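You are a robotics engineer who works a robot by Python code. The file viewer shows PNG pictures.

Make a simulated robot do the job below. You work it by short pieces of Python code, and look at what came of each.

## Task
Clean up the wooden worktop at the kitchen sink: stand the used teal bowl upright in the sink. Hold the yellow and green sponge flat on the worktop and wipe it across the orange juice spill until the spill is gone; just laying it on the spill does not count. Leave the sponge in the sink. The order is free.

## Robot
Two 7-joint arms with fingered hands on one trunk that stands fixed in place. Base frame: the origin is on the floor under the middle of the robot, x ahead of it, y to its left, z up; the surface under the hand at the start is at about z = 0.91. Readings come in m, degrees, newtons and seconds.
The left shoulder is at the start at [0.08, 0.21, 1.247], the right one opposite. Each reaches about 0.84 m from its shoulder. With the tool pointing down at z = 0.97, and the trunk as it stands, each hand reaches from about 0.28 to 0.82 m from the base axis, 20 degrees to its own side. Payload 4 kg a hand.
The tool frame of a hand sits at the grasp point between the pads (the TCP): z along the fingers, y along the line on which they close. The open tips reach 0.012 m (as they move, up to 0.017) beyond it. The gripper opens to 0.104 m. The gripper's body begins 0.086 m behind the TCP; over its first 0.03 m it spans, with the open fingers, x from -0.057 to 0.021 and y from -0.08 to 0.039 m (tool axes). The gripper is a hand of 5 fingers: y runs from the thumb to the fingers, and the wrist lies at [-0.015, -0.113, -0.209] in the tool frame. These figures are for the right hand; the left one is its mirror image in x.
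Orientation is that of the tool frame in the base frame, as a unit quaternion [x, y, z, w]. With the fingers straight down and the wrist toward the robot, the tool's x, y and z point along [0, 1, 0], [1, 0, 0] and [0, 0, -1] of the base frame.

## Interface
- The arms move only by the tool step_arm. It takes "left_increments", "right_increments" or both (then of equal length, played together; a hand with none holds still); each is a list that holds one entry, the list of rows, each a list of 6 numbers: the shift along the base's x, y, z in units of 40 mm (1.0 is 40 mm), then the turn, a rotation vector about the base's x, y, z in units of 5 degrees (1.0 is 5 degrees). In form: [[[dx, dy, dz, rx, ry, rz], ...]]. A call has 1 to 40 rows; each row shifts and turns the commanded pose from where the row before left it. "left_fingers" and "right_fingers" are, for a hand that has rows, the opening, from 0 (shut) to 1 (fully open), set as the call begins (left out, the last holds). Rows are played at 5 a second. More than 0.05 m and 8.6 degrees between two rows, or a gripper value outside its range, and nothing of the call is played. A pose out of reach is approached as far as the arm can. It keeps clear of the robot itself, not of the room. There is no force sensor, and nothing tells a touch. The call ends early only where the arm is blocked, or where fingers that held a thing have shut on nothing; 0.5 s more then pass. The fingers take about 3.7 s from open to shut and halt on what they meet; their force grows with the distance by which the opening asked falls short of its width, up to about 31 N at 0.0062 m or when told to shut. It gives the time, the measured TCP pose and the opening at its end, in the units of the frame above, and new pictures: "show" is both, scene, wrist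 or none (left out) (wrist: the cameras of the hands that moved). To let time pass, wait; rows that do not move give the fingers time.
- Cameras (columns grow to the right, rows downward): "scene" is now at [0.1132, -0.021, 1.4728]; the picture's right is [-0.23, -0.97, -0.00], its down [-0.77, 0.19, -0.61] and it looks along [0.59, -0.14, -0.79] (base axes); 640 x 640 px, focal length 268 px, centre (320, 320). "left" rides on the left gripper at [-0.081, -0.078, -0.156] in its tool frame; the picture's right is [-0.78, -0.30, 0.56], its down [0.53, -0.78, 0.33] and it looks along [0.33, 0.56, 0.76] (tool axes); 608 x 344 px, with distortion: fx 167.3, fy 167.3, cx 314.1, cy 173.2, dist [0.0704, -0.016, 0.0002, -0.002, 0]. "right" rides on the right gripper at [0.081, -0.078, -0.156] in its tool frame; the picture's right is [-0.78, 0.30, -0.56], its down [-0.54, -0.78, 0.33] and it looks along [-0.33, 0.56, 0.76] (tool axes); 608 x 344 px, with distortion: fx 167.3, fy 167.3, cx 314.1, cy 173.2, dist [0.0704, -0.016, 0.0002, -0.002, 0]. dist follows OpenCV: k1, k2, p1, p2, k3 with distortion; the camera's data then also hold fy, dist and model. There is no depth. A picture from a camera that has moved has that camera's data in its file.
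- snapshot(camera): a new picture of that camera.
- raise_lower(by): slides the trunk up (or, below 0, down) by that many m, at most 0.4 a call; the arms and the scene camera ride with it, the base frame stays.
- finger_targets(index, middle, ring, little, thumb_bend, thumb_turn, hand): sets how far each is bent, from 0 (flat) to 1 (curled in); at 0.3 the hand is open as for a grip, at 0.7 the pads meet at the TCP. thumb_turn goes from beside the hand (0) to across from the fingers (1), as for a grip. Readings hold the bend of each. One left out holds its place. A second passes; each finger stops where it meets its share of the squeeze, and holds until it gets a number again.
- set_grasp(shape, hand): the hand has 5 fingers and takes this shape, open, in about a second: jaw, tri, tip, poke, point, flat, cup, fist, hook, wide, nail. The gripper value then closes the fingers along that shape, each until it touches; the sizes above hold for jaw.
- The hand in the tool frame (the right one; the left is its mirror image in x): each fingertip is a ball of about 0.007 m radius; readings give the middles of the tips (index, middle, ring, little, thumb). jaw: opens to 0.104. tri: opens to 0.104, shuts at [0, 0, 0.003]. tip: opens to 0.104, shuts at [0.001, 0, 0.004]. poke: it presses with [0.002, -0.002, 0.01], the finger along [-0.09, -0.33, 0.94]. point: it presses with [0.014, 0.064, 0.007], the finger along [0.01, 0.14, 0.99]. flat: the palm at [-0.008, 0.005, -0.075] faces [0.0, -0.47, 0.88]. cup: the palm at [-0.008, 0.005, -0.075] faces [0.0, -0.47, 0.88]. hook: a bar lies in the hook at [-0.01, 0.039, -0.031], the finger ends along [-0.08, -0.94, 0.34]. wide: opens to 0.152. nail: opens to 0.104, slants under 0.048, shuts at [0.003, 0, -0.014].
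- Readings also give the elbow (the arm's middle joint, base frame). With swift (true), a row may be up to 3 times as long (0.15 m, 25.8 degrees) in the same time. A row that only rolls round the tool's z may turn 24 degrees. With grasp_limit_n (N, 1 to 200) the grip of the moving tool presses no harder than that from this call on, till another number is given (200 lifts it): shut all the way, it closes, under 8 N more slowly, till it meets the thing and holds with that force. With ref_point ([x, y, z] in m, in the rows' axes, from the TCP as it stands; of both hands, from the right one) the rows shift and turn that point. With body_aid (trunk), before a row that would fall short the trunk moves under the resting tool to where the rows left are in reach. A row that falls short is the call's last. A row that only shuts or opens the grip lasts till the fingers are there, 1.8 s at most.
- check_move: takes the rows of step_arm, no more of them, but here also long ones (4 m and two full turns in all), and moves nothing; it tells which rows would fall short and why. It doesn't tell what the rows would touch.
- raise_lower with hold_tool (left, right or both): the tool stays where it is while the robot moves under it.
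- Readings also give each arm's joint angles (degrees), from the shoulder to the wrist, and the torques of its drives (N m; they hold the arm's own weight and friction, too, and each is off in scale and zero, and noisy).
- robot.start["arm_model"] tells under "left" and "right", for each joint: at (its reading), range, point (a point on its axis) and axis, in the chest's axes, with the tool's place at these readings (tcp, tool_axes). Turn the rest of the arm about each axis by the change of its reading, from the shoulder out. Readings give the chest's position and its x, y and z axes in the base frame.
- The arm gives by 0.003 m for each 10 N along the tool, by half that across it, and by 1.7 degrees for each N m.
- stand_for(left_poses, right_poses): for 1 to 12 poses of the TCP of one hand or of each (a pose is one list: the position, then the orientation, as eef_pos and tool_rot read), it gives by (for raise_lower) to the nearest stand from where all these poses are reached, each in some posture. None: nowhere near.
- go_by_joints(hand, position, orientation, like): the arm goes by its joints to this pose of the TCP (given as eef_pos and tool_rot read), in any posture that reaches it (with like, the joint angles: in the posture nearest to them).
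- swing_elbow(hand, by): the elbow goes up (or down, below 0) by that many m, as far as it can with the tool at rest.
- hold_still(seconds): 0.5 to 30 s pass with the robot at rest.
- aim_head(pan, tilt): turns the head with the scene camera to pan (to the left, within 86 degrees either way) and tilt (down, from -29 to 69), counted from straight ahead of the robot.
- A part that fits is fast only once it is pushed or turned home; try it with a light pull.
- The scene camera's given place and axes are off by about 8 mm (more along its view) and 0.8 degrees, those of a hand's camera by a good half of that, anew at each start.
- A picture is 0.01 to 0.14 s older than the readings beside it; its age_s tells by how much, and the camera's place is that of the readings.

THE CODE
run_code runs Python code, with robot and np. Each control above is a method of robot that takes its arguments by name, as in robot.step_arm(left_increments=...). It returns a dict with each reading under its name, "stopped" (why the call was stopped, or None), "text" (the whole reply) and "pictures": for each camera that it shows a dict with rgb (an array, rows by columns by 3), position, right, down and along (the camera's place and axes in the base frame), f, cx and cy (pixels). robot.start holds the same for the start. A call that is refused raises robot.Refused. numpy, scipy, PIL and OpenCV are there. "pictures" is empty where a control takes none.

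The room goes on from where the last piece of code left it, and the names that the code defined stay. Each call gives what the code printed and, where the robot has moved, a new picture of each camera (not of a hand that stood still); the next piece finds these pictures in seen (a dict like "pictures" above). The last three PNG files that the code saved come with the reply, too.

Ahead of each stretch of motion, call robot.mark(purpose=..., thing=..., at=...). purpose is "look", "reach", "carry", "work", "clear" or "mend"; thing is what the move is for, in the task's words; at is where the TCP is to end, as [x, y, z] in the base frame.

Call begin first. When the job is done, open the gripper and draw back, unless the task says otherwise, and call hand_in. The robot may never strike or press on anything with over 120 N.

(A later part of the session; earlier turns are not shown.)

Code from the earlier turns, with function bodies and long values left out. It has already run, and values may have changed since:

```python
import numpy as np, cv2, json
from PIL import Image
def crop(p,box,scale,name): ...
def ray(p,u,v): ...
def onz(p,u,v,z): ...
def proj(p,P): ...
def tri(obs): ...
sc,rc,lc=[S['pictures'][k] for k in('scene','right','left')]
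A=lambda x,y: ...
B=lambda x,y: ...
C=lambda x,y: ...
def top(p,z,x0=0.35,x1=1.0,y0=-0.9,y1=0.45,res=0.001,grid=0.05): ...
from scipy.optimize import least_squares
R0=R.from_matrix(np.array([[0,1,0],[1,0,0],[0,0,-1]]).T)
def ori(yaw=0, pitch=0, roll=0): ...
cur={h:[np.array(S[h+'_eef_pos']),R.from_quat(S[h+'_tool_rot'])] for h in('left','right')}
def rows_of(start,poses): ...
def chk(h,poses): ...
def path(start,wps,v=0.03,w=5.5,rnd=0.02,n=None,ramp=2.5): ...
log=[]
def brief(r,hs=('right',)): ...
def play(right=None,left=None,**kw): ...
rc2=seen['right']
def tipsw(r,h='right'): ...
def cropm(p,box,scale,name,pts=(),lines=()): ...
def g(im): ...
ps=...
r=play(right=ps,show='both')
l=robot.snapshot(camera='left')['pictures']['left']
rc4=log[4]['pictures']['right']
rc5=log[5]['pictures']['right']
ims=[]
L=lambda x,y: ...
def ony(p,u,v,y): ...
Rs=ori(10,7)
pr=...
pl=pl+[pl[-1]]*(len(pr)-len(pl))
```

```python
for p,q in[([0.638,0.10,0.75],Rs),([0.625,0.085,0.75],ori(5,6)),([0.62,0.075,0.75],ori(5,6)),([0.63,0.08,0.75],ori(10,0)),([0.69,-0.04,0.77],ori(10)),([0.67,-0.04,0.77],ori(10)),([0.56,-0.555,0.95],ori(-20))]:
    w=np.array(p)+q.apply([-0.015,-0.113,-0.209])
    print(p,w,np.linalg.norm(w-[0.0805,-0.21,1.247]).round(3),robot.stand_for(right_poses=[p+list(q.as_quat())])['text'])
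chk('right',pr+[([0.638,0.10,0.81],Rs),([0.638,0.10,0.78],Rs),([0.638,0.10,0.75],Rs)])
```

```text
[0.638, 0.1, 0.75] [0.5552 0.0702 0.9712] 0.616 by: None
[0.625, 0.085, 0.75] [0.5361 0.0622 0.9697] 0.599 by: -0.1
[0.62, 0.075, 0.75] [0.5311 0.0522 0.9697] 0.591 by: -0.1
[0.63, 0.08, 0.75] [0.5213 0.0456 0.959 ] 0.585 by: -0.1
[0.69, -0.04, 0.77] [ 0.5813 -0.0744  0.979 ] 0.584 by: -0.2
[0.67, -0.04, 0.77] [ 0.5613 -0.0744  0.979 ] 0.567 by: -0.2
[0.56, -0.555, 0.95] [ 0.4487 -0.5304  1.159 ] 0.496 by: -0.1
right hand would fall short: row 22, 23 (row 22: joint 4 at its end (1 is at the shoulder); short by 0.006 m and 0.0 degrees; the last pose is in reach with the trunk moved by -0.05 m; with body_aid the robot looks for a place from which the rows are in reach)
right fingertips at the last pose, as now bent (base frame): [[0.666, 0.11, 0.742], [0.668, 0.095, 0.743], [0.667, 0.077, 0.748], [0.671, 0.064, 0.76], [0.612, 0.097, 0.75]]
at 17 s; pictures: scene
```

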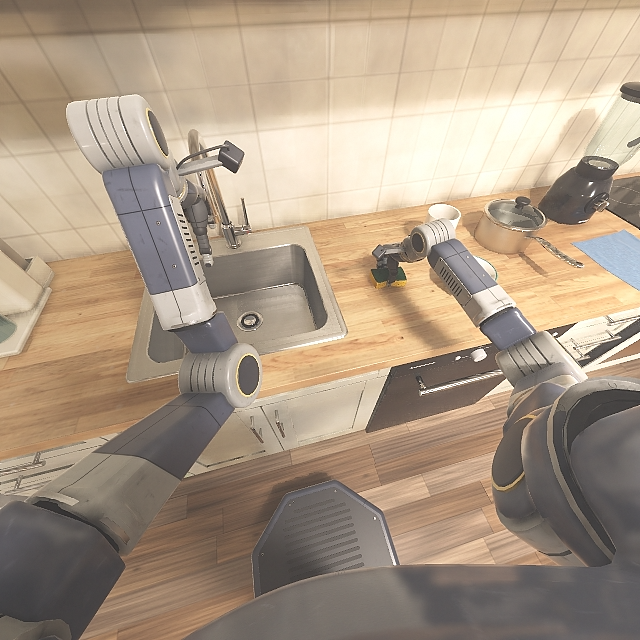

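```python
Rs=ori(8,6)
pr=path(cur['right'],[([0.635,-0.338,0.985],R0,0.022),([0.633,-0.08,0.985],ori(5,4)),([0.632,0.058,0.955],Rs),([0.632,0.097,0.87],Rs)],v=0.035,rnd=0.02)
pl=path(cur['left'],[([0.585,0.34,1.165],cur['left'][1])],v=0.035)
pl=pl+[pl[-1]]*(len(pr)-len(pl))
robot.mark(purpose='carry',thing='yellow and green sponge',at=[0.632,0.097,0.751])
r=play(right=pr,left=pl,show='both')
P6=r['pictures']
cropm(P6['scene'],(340,180,560,350),5,'a.png')
cropm(P6['left'],(304,0,608,344),3,'b.png')
```

```text
t 22.2 stopped None chest [0.005, 0.002, 1.2462]
  right eef_pos [0.6334, 0.0969, 0.8713]
  right tool_rot [0.656, 0.753, -0.038, -0.032]
  right finger_gap 0.0369
  right bend [0.52, 0.54, 0.57, 0.59, 0.58, 1.0]
  right fingertips [[0.0052, 0.0289, 0.005], [-0.0116, 0.0278, 0.0043], [-0.028, 0.0232, 0.0], [-0.0415, 0.0238, -0.0118], [0.0013, -0.027, 0.0034]]
  right joint angles [-14.6, 65.7, -65.2, 35.5, 34.1, -60.0, 46.0]
  right joint torques [-0.39, 16.11, 2.96, 3.51, -0.3, 0.59, 0.01]
  right elbow [0.3465, -0.1612, 1.1169]
  cmd [0.632 0.097 0.87 ] rot err [-0.0523 -0.3154 -0.1186]
  left eef_pos [0.5856, 0.3426, 1.1663]
  left tool_rot [0.707, 0.707, 0.0, -0.001]
  left finger_gap 0.104
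  left bend [0.3, 0.3, 0.3, 0.3, 0.3, 0.97]
  left fingertips [[-0.0063, 0.0578, 0.0041], [0.0109, 0.0591, 0.0039], [0.028, 0.0597, -0.0002], [0.043, 0.0574, -0.0188], [0.0003, -0.059, 0.0015]]
  left joint angles [2.3, 71.8, 27.9, 80.1, -15.4, -111.3, -30.9]
  left joint torques [-0.19, 15.58, -2.71, 3.38, 0.4, 0.56, 0.08]
  left elbow [0.36, 0.2137, 1.137]
  cmd [0.585 0.34  1.165] rot err [0. 0. 0.]
at 22 s; pictures: scene, right, left, a.png, b.png
```

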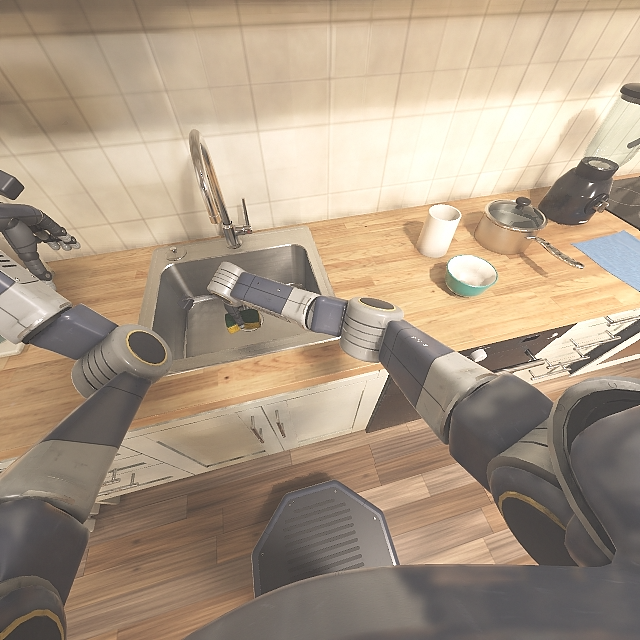

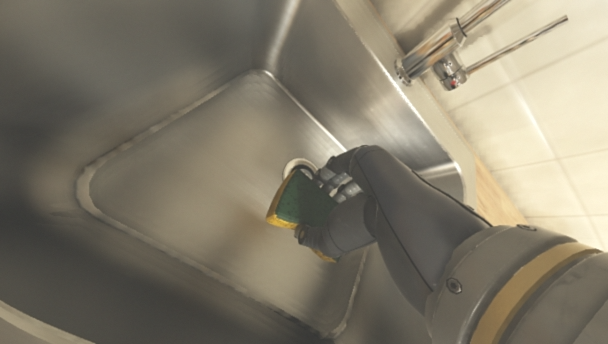

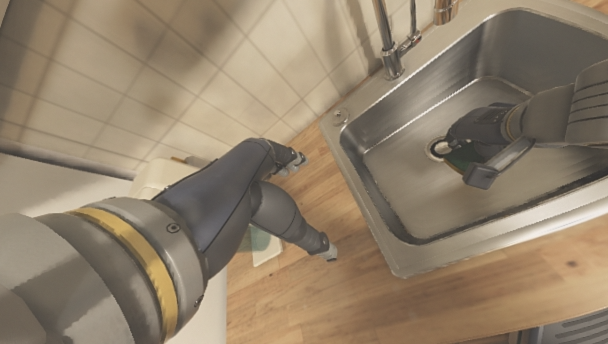

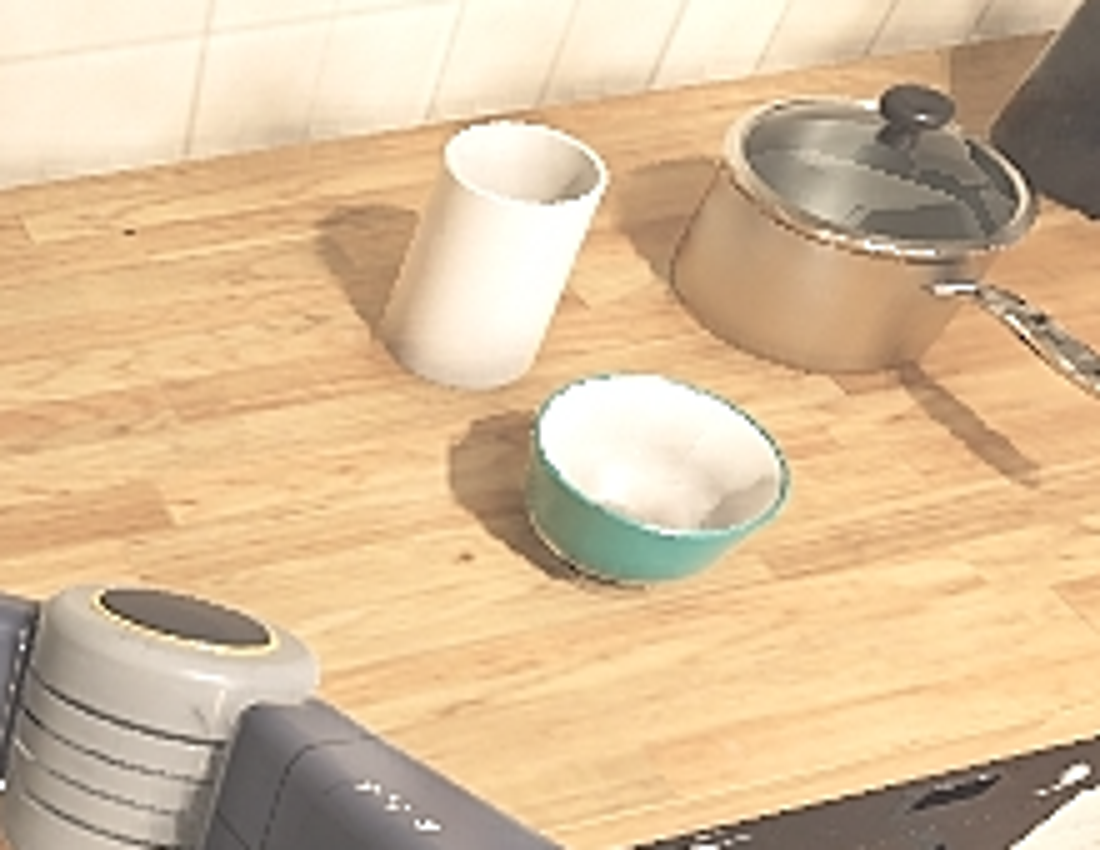

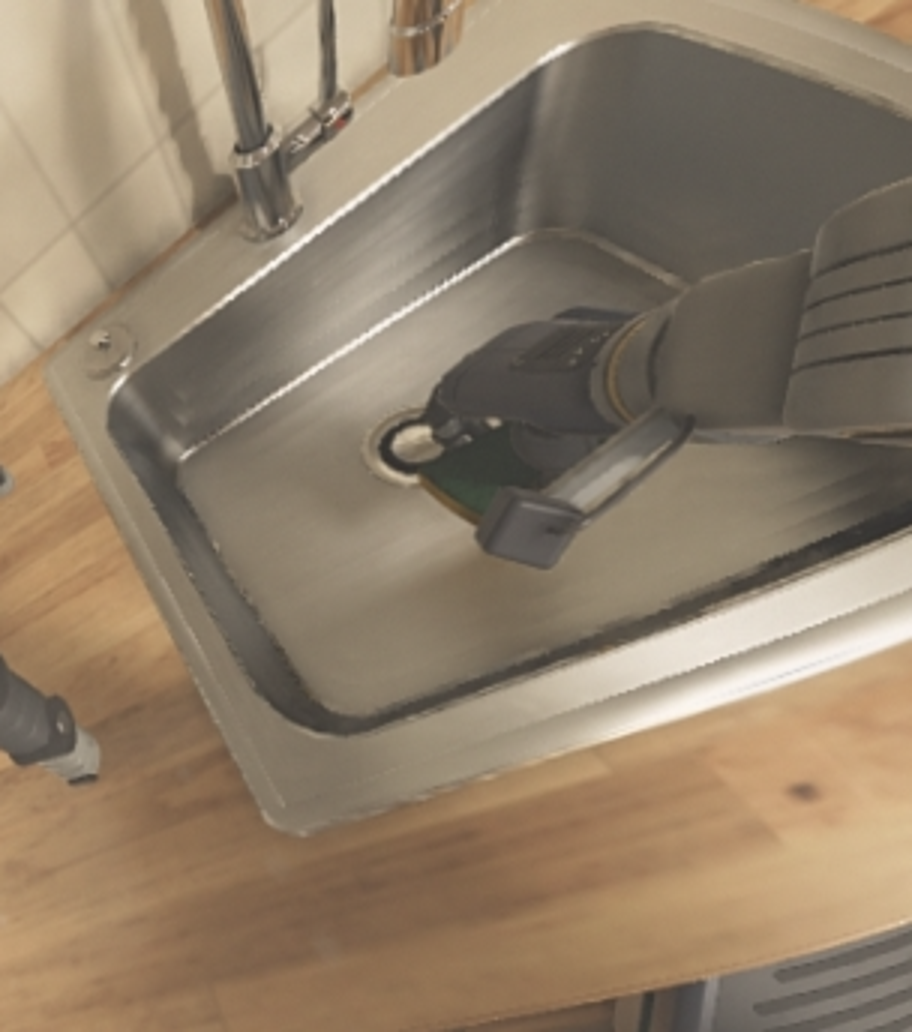

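```python
Image.fromarray(np.vstack([np.hstack([top(p,0.73,0.48,0.92,-0.18,0.36,0.0008) for p in ps_]) for ps_ in((P6['right'],rc),(P6['left'],lc))])).save('a.png')
Image.fromarray(np.hstack([top(p,0.91,0.55,0.85,-0.48,-0.2,0.0005,grid=0) for p in(sc,P6['scene'])])).save('b.png')
```

```text
at 22 s; pictures: a.png, b.png
```

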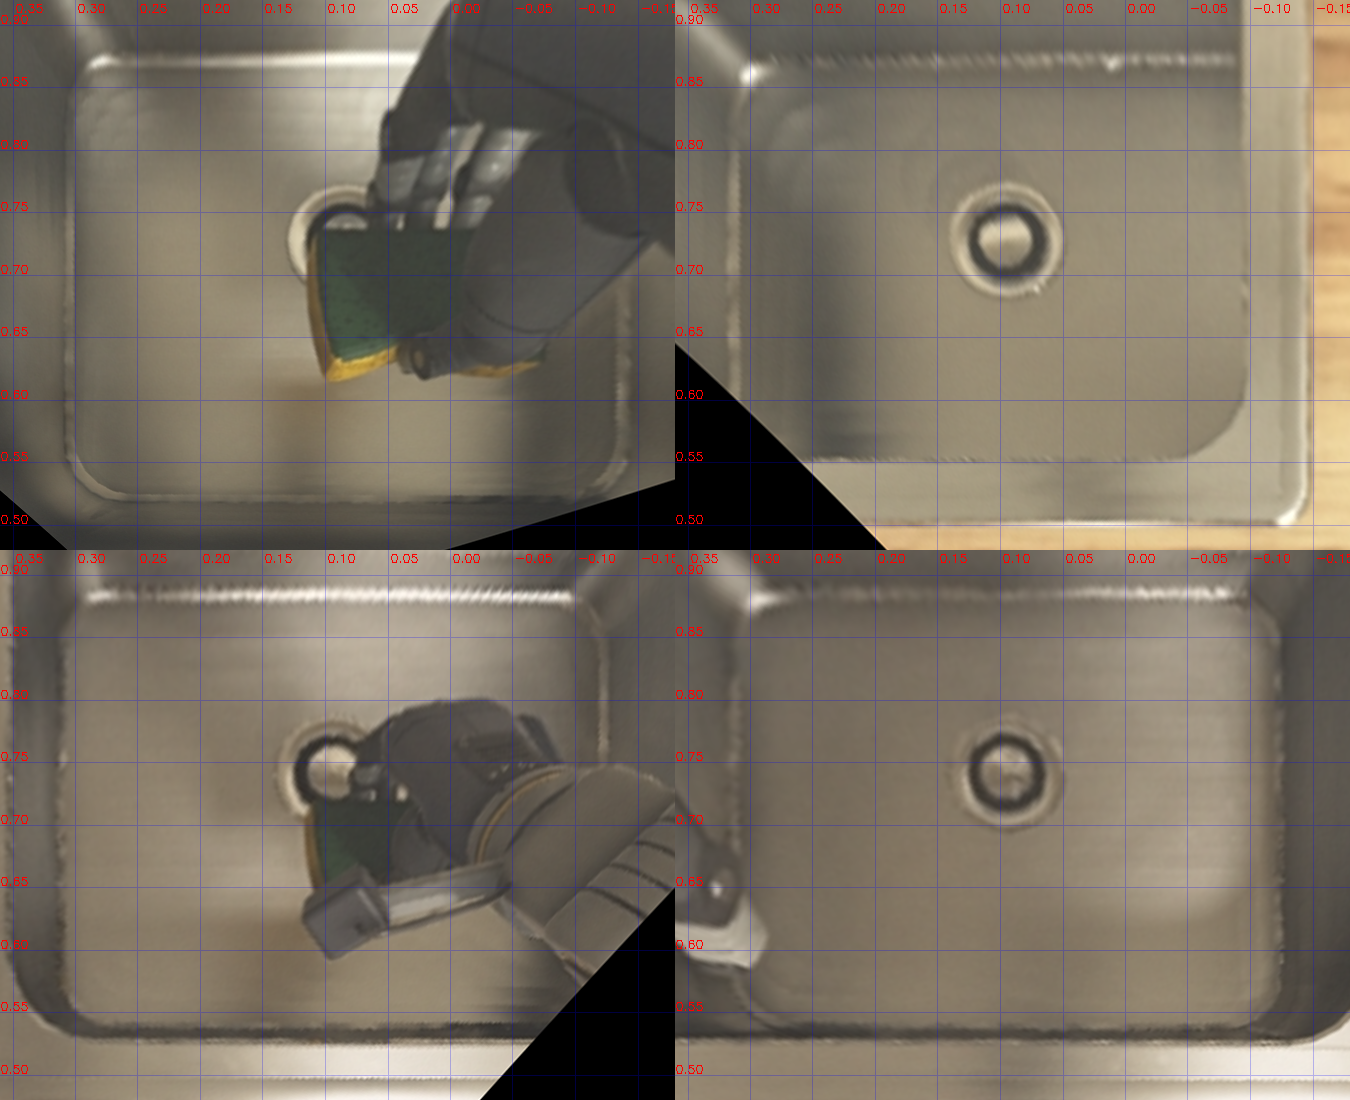

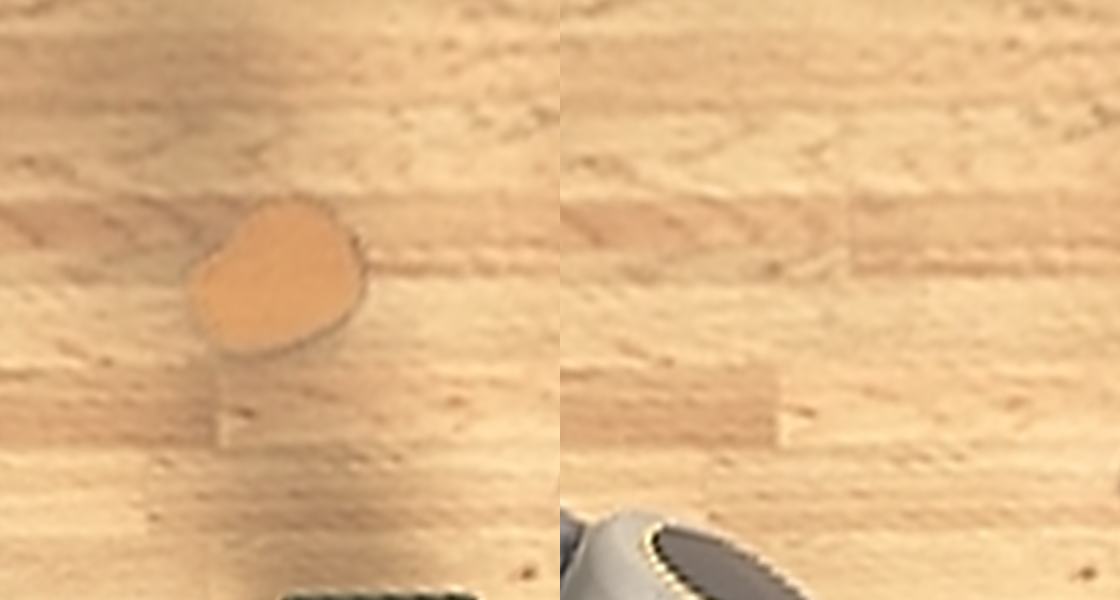

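```python
r=robot.raise_lower(by=-0.07)
for h in cur: cur[h][0]=cur[h][0]+[0,0,-0.07]
brief(r,('right','left'))
if not r['stopped'] and abs(r['right_eef_pos'][2]-0.80)<0.005:
    r=play(right=path(cur['right'],[([0.632,0.097,0.751],Rs)],v=0.015,ramp=1.5),show='both')
    l=robot.snapshot(camera='left')['pictures']['left']
    cropm(l,(304,0,608,344),3,'b.png')
    cropm(r['pictures']['right'],(230,115,370,285),6,'a.png',tipsw(r))
```

```text
t 23.6 stopped None chest [0.0048, 0.0018, 1.1786]
  right eef_pos [0.6319, 0.0977, 0.802]
  right tool_rot [0.656, 0.753, -0.04, -0.033]
  right finger_gap 0.0369
  right bend [0.52, 0.54, 0.57, 0.59, 0.58, 1.0]
  right fingertips [[0.0052, 0.0289, 0.005], [-0.0116, 0.0278, 0.0043], [-0.028, 0.0232, 0.0], [-0.0415, 0.0238, -0.0118], [0.0013, -0.027, 0.0034]]
  right joint angles [-14.7, 66.2, -66.4, 34.9, 35.4, -59.7, 46.0]
  right joint torques [-0.82, 15.66, 3.19, 3.27, -0.3, 0.67, 0.0]
  right elbow [0.3463, -0.1606, 1.0485]
  cmd [0.632 0.097 0.8  ] rot err [-0.1499 -0.0788 -0.1152]
  left eef_pos [0.5842, 0.342, 1.0978]
  left tool_rot [0.706, 0.708, 0.0, -0.001]
  left finger_gap 0.104
  left bend [0.3, 0.3, 0.3, 0.3, 0.3, 0.97]
  left fingertips [[-0.0063, 0.0578, 0.0041], [0.0109, 0.0591, 0.0039], [0.028, 0.0597, -0.0002], [0.043, 0.0574, -0.0188], [0.0003, -0.059, 0.0015]]
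  left joint angles [2.3, 71.8, 27.8, 80.1, -15.3, -111.4, -30.8]
  left joint torques [0.5, 15.63, -2.27, 3.35, 0.66, 0.65, -0.05]
  left elbow [0.3595, 0.2119, 1.0683]
  cmd [0.585 0.34  1.095] rot err [ 0.0001 -0.0001  0.1621]
t 25.1 stopped None chest [0.0041, -0.0001, 1.1784]
  right eef_pos [0.6335, 0.098, 0.7552]
  right tool_rot [0.656, 0.753, -0.038, -0.031]
  right finger_gap 0.037
  right bend [0.53, 0.54, 0.57, 0.59, 0.58, 1.0]
  right fingertips [[0.0052, 0.0289, 0.005], [-0.0116, 0.0278, 0.0043], [-0.028, 0.0232, 0.0], [-0.0415, 0.0238, -0.0118], [0.0013, -0.027, 0.0034]]
  right joint angles [-18.9, 63.7, -65.5, 25.6, 34.7, -51.7, 45.0]
  right joint torques [-0.82, 13.11, 2.65, 2.53, 0.21, 0.28, -0.01]
  right elbow [0.3356, -0.1423, 1.0361]
  cmd [0.632 0.097 0.751] rot err [-0.1274 -0.4018 -0.1141]
at 25 s; pictures: scene, right, left, b.png, a.png
```

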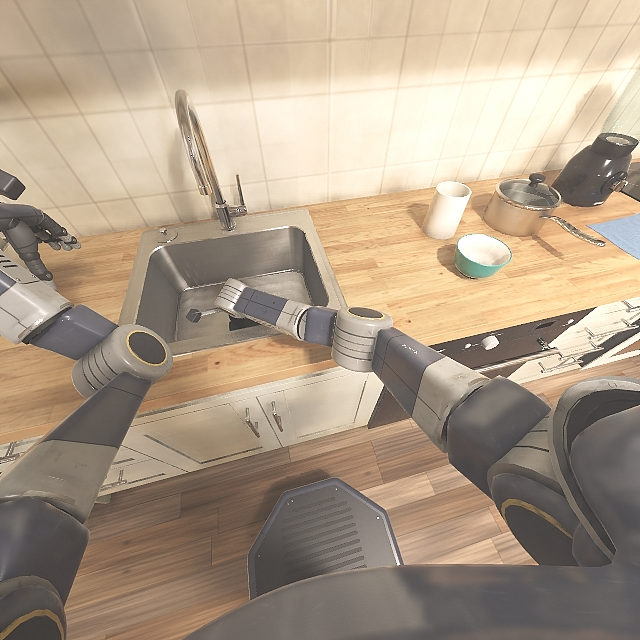

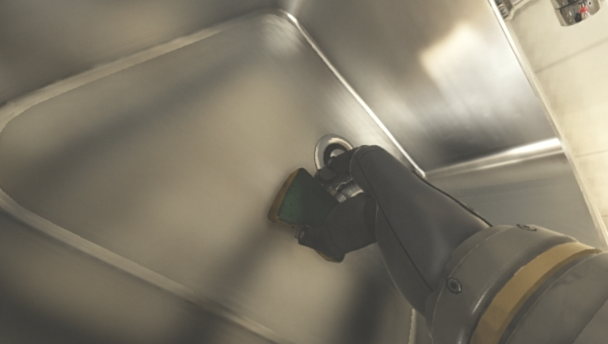

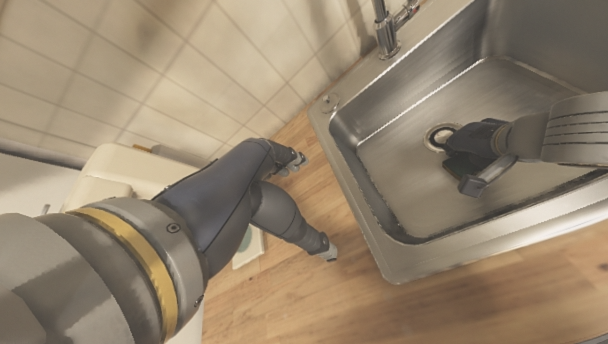

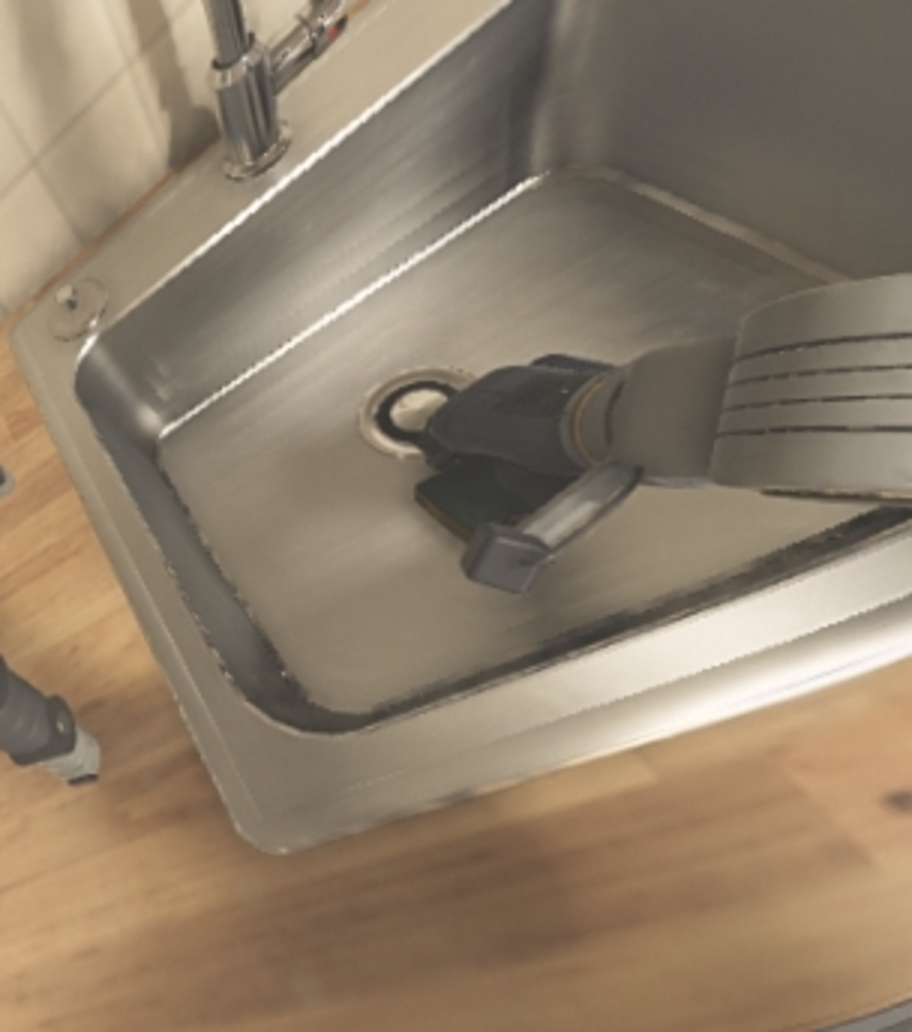

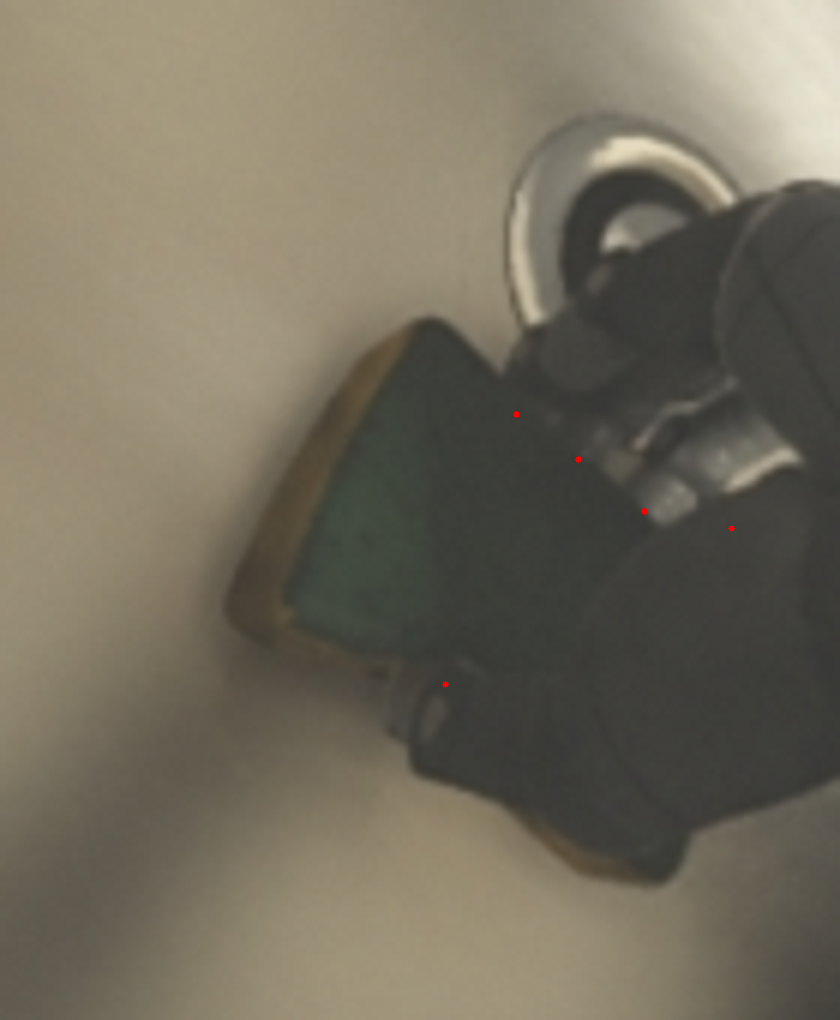

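```python
sc7=seen['scene']
# calibrate the scene camera against worktop marks seen by the right camera, then fit the rim
def circ(c,rad,n=90):
    t=np.linspace(0,2*np.pi,n,endpoint=False);return np.c_[c[0]+rad*np.cos(t),c[1]+rad*np.sin(t),np.full(n,c[2])]
pa=[(160,290),(185,225),(250,170),(330,142),(430,132),(560,150),(680,200),(790,280),(860,370),(872,440),(845,505),(760,565),(650,592),(540,594),(440,566),(330,520),(240,450),(185,370)]
pa=[(sc,435+x/14-.5,245+y/14-.5) for x,y in pa]
pb=[(560,235),(500,215),(440,220),(380,252),(325,310),(290,380),(270,460),(266,540),(275,620)]
pb=[(rc,295+x/14-.5,190+y/14-.5) for x,y in pb]
def fitc(pts,z):
    Q=np.array([onz(*a,z)[:2] for a in pts])
    s=least_squares(lambda v:np.linalg.norm(Q-v[:2],axis=1)-v[2],[*Q.mean(0),0.06]);return s.x,np.std(s.fun).round(4)
print('knot',onz(*A(464,555),.91),onz(*C(488,574),.91))
for z in(0.96,0.97,0.98,0.99):
    c,_=fitc(pa,z);Q=np.array([onz(*a,z)[:2] for a in pb])
    s=least_squares(lambda v:np.linalg.norm(Q-v,axis=1)-c[2],c[:2])
    print(z,c,_,s.x)
cropm(sc7,(445,225,520,285),14,'a.png',lines=[circ([*fitc(pa,z)[0][:2],z],fitc(pa,z)[0][2]) for z in(0.96,0.975,0.99)])
cropm(rc5,(350,264,470,344),8,'b.png',lines=[circ([*(fitc(pa,z)[0][:2]+[-0.005,0.006]),z],fitc(pa,z)[0][2]) for z in(0.96,0.975,0.99)])
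```

```text
knot [ 0.5645 -0.4645  0.91  ] [ 0.5577 -0.4565  0.91  ]
0.96 [ 0.5733 -0.5709  0.0687] 0.0014 [ 0.5558 -0.5587]
0.97 [ 0.5643 -0.5602  0.0673] 0.0014 [ 0.5515 -0.5518]
0.98 [ 0.5554 -0.5495  0.066 ] 0.0014 [ 0.5472 -0.5449]
0.99 [ 0.5464 -0.5388  0.0646] 0.0014 [ 0.5429 -0.5379]
at 25 s; pictures: a.png, b.png
```

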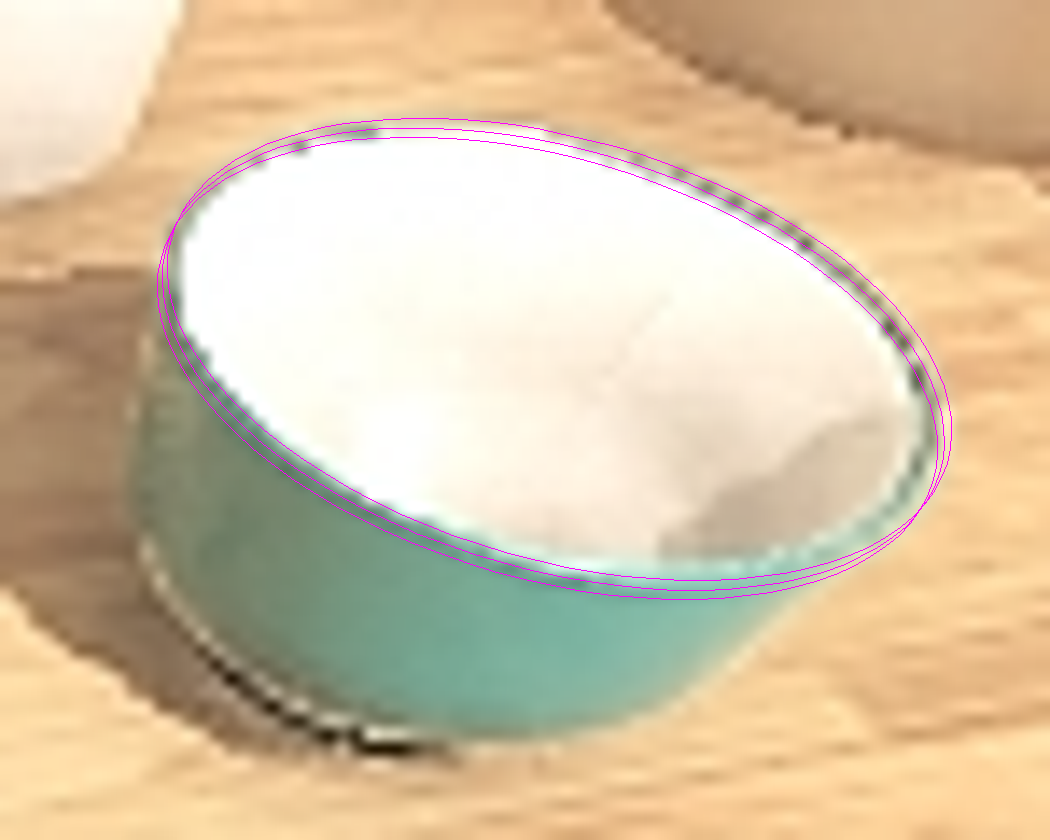

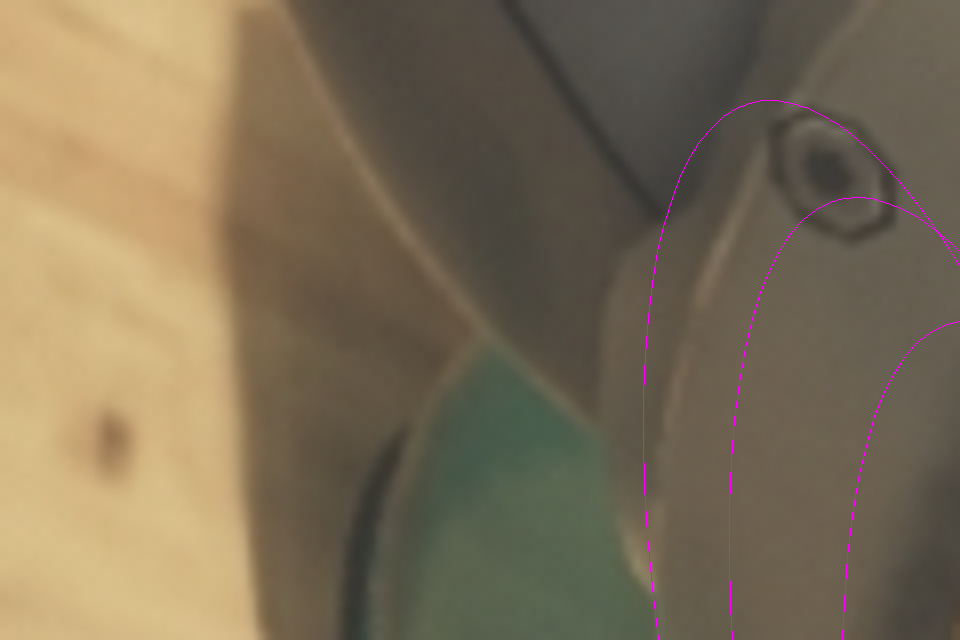

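```python
bc=np.array([0.551,-0.548]);yawb=-45;Rb=ori(yawb,12)
def tcp_for(c,yaw,z,rad=0.061,side=0.005):
    d=np.array([np.cos(np.radians(yaw)),np.sin(np.radians(yaw))]);lft=np.array([-d[1],d[0]])
    return np.r_[np.array(c)+rad*d+side*lft,z]
hov=tcp_for(bc,yawb,1.012,rad=0.063)
p1=[([0.632,0.097,z],Rs) for z in(0.753,0.755,0.756,0.757,0.758,0.761,0.77,0.783,0.792)]
p2=path(p1[-1],[([0.625,0.07,0.93],ori(4,6)),([0.61,-0.08,1.01],ori(-6,7)),([0.565,-0.42,1.04],ori(-36,11)),(hov+[-0.006,0.02,0.022],Rb),(hov,Rb,0.02)],v=0.038,rnd=0.025)
hp=np.array([[x,y,z] for x in(-0.058,-0.02,0.024) for y,z in((0.045,0.01),(0.065,-0.02),(0.065,-0.05),(0.04,-0.09),(-0.05,0.0))]+[[0.1,-0.06,-0.15],[0.08,-0.06,-0.14]])
for p,q in p2:
    W=p+q.apply(hp);w=p+q.apply([-0.015,-0.113,-0.209])
    print(p,'cup',(np.linalg.norm(W[:,:2]-[0.738,-0.55],axis=1).min()-0.047).round(3),'pot',(np.linalg.norm(W[:,:2]-[0.73,-0.81],axis=1).min()-0.09).round(3),'zmin',W[:,2].min().round(3),'reach',np.linalg.norm(w-[0.0805,-0.21,1.178]).round(3))
chk('right',p1+p2+[(tcp_for(bc,yawb,0.955),Rb)])
Image.fromarray(np.hstack([top(sc7,z,0.42,0.87,-0.95,-0.45,0.0008) for z in(0.91,1.045)])).save('a.png')
```

```text
[0.6316 0.0956 0.7994] cup 0.55 pot 0.763 zmin 0.785 reach 0.564
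[0.6305 0.0913 0.8212] cup 0.545 pot 0.759 zmin 0.807 reach 0.555
[0.6288 0.0845 0.8556] cup 0.538 pot 0.753 zmin 0.841 reach 0.543
[0.6269 0.0771 0.8914] cup 0.529 pot 0.745 zmin 0.877 reach 0.533
[0.6248 0.0643 0.9232] cup 0.515 pot 0.731 zmin 0.909 reach 0.522
[0.6219 0.039  0.9457] cup 0.488 pot 0.704 zmin 0.931 reach 0.508
[0.6187 0.0073 0.9634] cup 0.454 pot 0.67 zmin 0.948 reach 0.493
[ 0.6155 -0.0251  0.9807] cup 0.42 pot 0.636 zmin 0.966 reach 0.479
[ 0.6122 -0.0577  0.9972] cup 0.386 pot 0.601 zmin 0.982 reach 0.468
[ 0.6083 -0.0916  1.0089] cup 0.351 pot 0.565 zmin 0.993 reach 0.458
[ 0.6037 -0.1274  1.0141] cup 0.314 pot 0.526 zmin 0.998 reach 0.449
[ 0.5989 -0.1637  1.0174] cup 0.277 pot 0.488 zmin 1.001 reach 0.441
[ 0.5941 -0.2001  1.0206] cup 0.242 pot 0.45 zmin 1.004 reach 0.437
[ 0.5893 -0.2364  1.0238] cup 0.208 pot 0.413 zmin 1.007 reach 0.434
[ 0.5845 -0.2728  1.027 ] cup 0.177 pot 0.377 zmin 1.01 reach 0.435
[ 0.5797 -0.3091  1.0302] cup 0.15 pot 0.341 zmin 1.013 reach 0.438
[ 0.5749 -0.3455  1.0334] cup 0.127 pot 0.307 zmin 1.015 reach 0.444
[ 0.5703 -0.3818  1.0366] cup 0.112 pot 0.274 zmin 1.018 reach 0.453
[ 0.5681 -0.4182  1.0387] cup 0.095 pot 0.241 zmin 1.02 reach 0.466
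[ 0.5718 -0.4544  1.0385] cup 0.069 pot 0.208 zmin 1.02 reach 0.485
[ 0.5783 -0.4905  1.0372] cup 0.046 pot 0.174 zmin 1.018 reach 0.508
[ 0.5851 -0.5264  1.0356] cup 0.036 pot 0.141 zmin 1.017 reach 0.533
[ 0.5913 -0.5583  1.0318] cup 0.041 pot 0.113 zmin 1.013 reach 0.555
[ 0.5959 -0.5779  1.0226] cup 0.049 pot 0.095 zmin 1.003 reach 0.569
[ 0.5983 -0.5864  1.0147] cup 0.054 pot 0.087 zmin 0.996 reach 0.575
[ 0.5991 -0.589   1.012 ] cup 0.054 pot 0.085 zmin 0.993 reach 0.577
every row is in reach
right fingertips at the last pose, as now bent (base frame): [[0.621, -0.603, 0.945], [0.609, -0.614, 0.946], [0.595, -0.624, 0.951], [0.587, -0.635, 0.963], [0.58, -0.567, 0.958]]
at 25 s; pictures: scene, a.png
```

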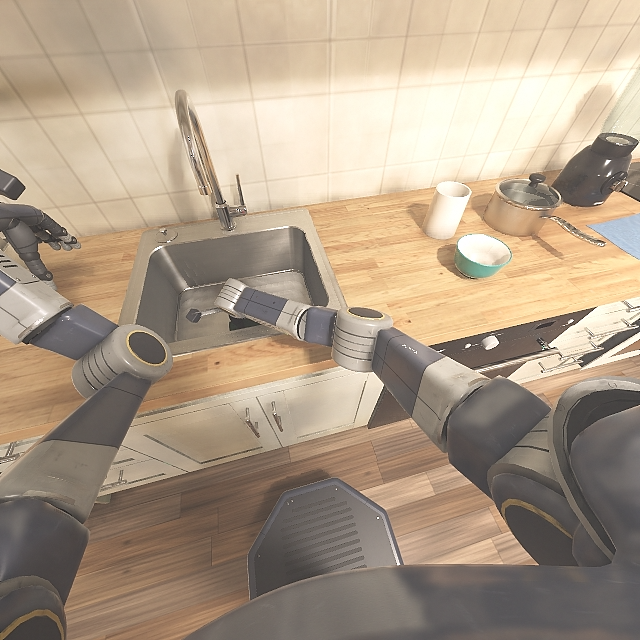

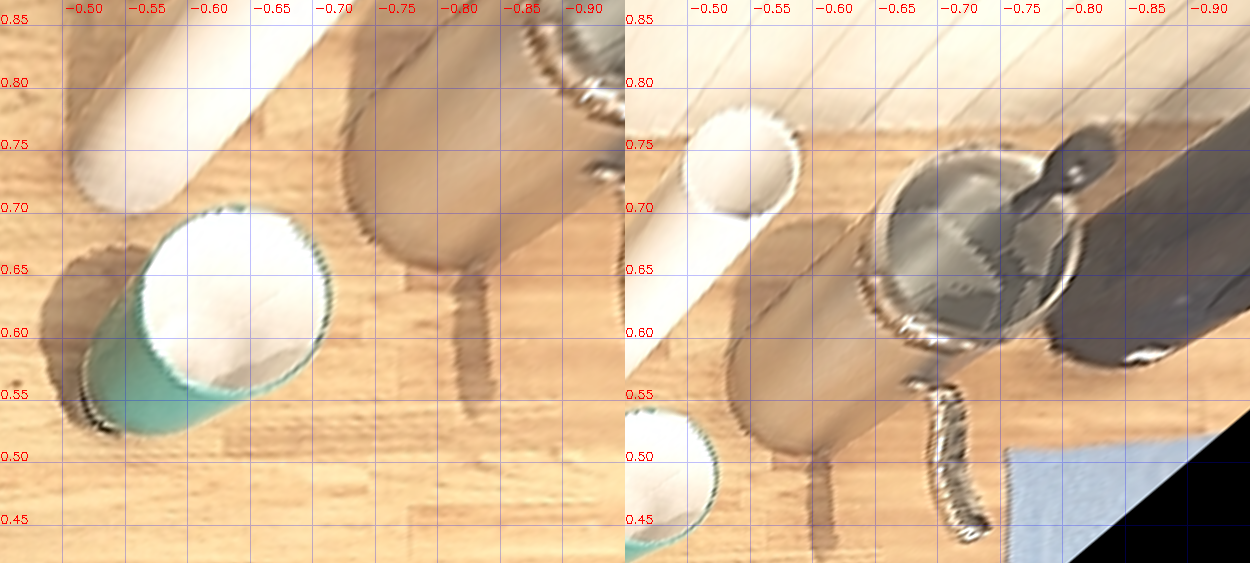

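```python
robot.mark(purpose='clear',thing='yellow and green sponge',at=[0.632,0.097,0.792])
r=play(right=p1,right_fingers=0.75,show='wrist')
Image.fromarray(r['pictures']['right']['rgb']).save('c.png')
assert not r['stopped'] and r['right_finger_gap']>0.07
robot.mark(purpose='reach',thing='teal bowl',at=[float(v) for v in tcp_for(bc,yawb,0.955)])
r=play(right=p2,right_fingers=0.5,show='both')
P8=r['pictures'];r8=r
cropm(P8['right'],(200,135,400,344),5,'a.png',tipsw(r),[circ([*bc,0.977],0.066)])
cropm(P8['scene'],(435,195,535,295),10,'b.png',tipsw(r),[circ([*bc,0.977],0.066)])
```

```text
t 27.4 stopped None chest [0.004, 0.0024, 1.1778]
  right eef_pos [0.6331, 0.0982, 0.7933]
  right tool_rot [0.656, 0.753, -0.039, -0.033]
  right finger_gap 0.0765
  right bend [0.4, 0.4, 0.4, 0.4, 0.41, 0.99]
  right fingertips [[0.0058, 0.0457, 0.0041], [-0.0116, 0.0461, 0.0046], [-0.0279, 0.0456, 0.0011], [-0.0429, 0.0478, -0.0147], [-0.0005, -0.0469, 0.0027]]
  right joint angles [-15.5, 65.3, -64.8, 33.3, 34.1, -58.5, 45.4]
  right joint torques [-0.59, 15.47, 3.1, 3.17, -0.24, 0.55, -0.02]
  right elbow [0.3424, -0.1529, 1.0462]
  cmd [0.632 0.097 0.792] rot err [-0.0636 -0.1539 -0.1192]
t 33.5 stopped None chest [0.0024, -0.0007, 1.1777]
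  right eef_pos [0.6008, -0.5879, 1.0132]
  right tool_rot [0.919, 0.38, -0.042, -0.097]
  right finger_gap 0.0518
  right bend [0.5, 0.5, 0.5, 0.5, 0.5, 1.0]
  right fingertips [[0.0053, 0.0333, 0.0038], [-0.0113, 0.034, 0.004], [-0.0287, 0.0338, 0.0009], [-0.0422, 0.0353, -0.0119], [-0.0001, -0.0338, 0.0037]]
  right joint angles [46.4, 87.6, -47.4, 26.6, 41.8, -81.6, 18.2]
  right joint torques [0.14, 17.24, 2.48, 3.74, -0.1, 0.54, 0.01]
  right elbow [0.2758, -0.4363, 1.1522]
  cmd [ 0.5991 -0.589   1.012 ] rot err [-0.0468  0.2348 -0.0496]
at 34 s; pictures: scene, right, c.png, a.png, b.png
```

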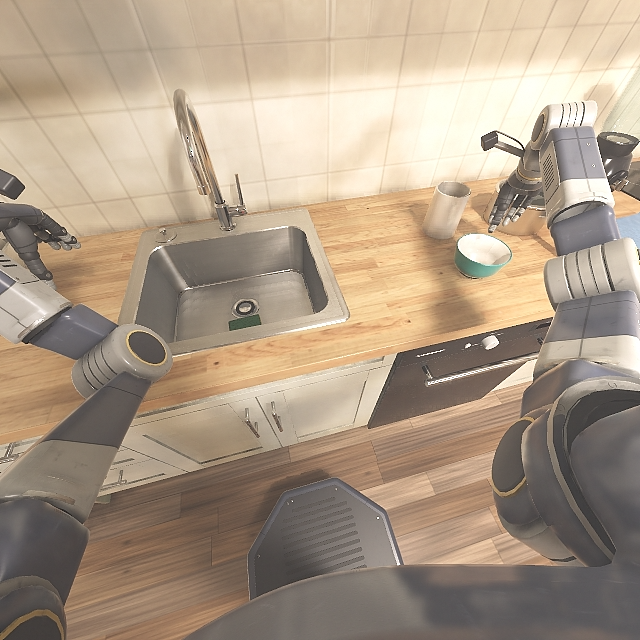

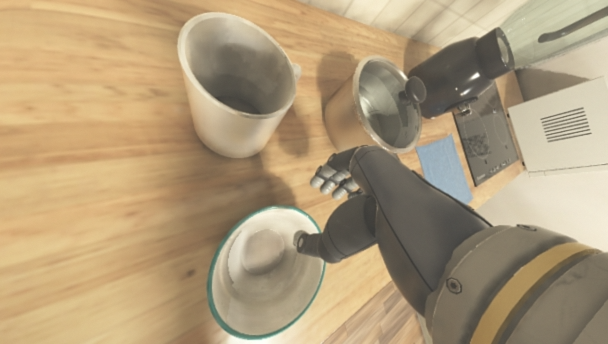

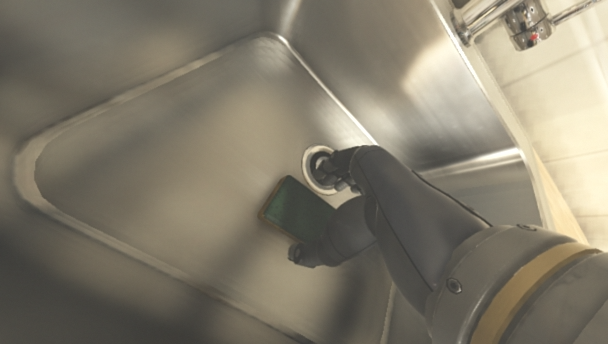

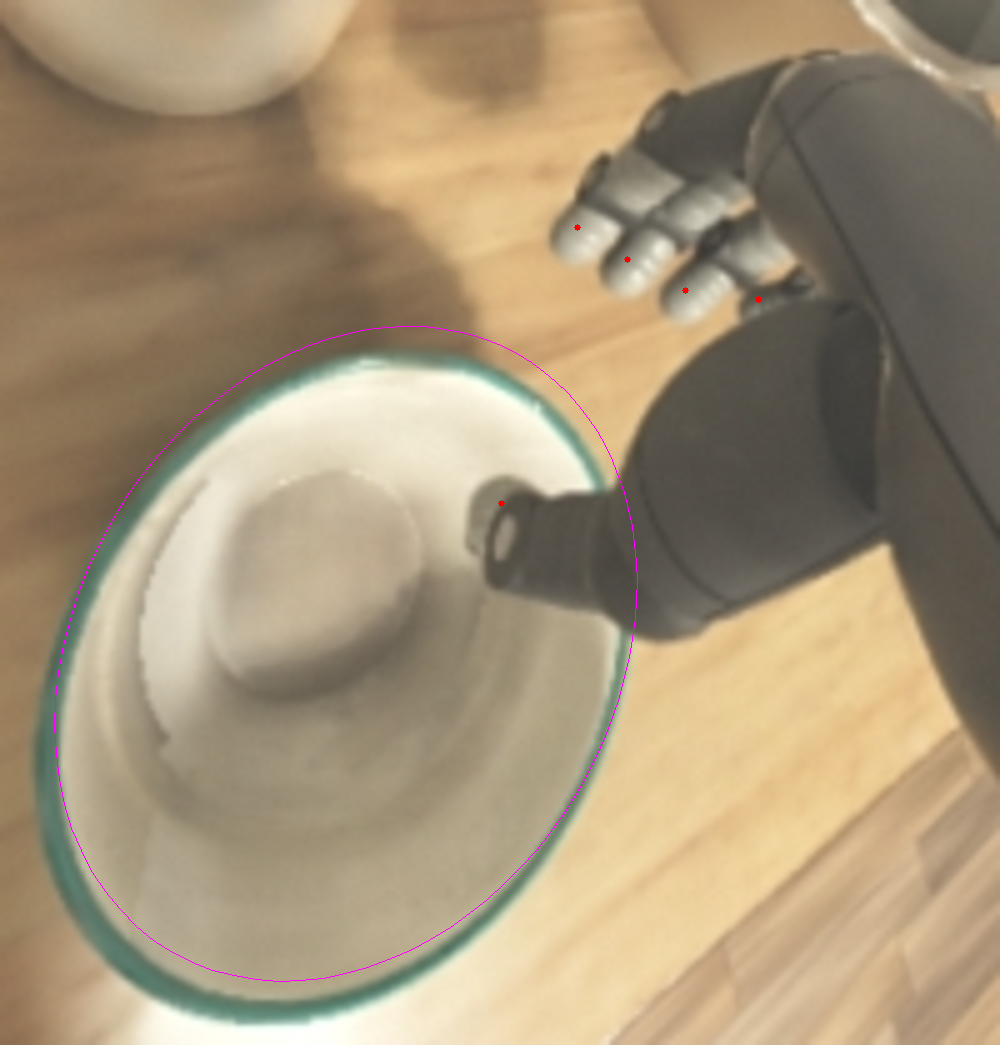

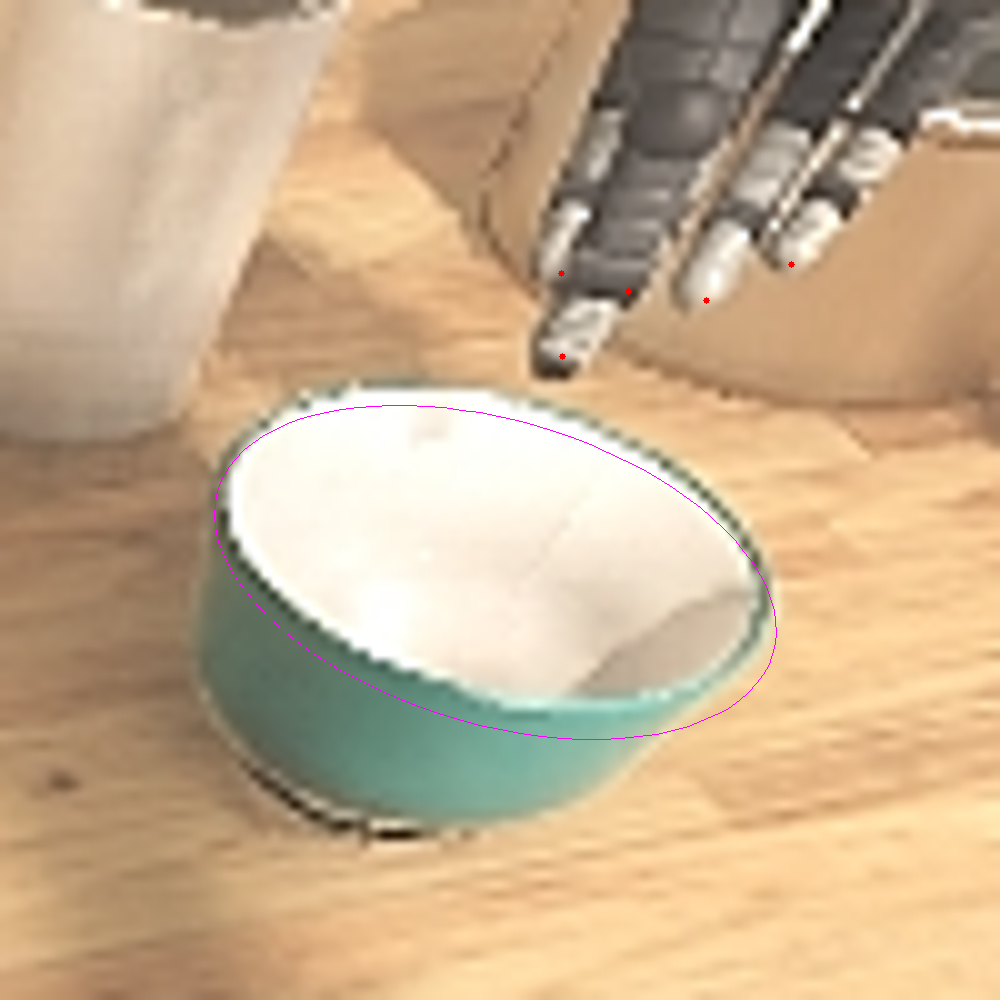

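```python
pc=[(400,350),(470,356),(540,393),(580,440),(605,485),(633,645),(610,745),(560,845),(480,935),(380,1003),(270,1024),(180,1008),(100,955),(50,865),(35,750),(55,630),(105,520),(180,440),(260,385),(330,358)]
pc=[(P8['right'],200+(x+3)/5-.5,135+(y-8)/5-.5) for x,y in pc]
pd_=[(216,505),(235,450),(300,402),(400,381),(500,393),(600,425),(690,477),(750,540),(772,600),(750,660),(690,700),(600,716),(500,708),(400,678),(300,622),(240,565)]
pd_=[(P8['scene'],435+(x+4)/10-.5,195+(y+11)/10-.5) for x,y in pd_]
for z in(0.972,0.976,0.98,0.984,0.988): print(z,fitc(pc,z),fitc(pd_,z))
print('knot',onz(P8['right'],190.5,272,0.91),onz(P8['scene'],435+6.5-.5,195+79.1-.5,0.91))
Image.fromarray(top(P8['scene'],0.763,0.5,0.9,-0.18,0.34,0.0008)).save('a.png')
```

```text
0.972 (array([ 0.5452, -0.5464,  0.0687]), np.float64(0.0005)) (array([ 0.5599, -0.5579,  0.0669]), np.float64(0.0009))
0.976 (array([ 0.5468, -0.5455,  0.0674]), np.float64(0.0005)) (array([ 0.5558, -0.5529,  0.0663]), np.float64(0.0009))
0.98 (array([ 0.5484, -0.5447,  0.0661]), np.float64(0.0005)) (array([ 0.5516, -0.5479,  0.0657]), np.float64(0.0009))
0.984 (array([ 0.55  , -0.5438,  0.0648]), np.float64(0.0005)) (array([ 0.5475, -0.5429,  0.0651]), np.float64(0.0009))
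0.988 (array([ 0.5516, -0.5429,  0.0635]), np.float64(0.0005)) (array([ 0.5433, -0.5379,  0.0644]), np.float64(0.0009))
knot [ 0.5597 -0.4605  0.91  ] [ 0.5605 -0.4622  0.91  ]
at 34 s; pictures: a.png
```

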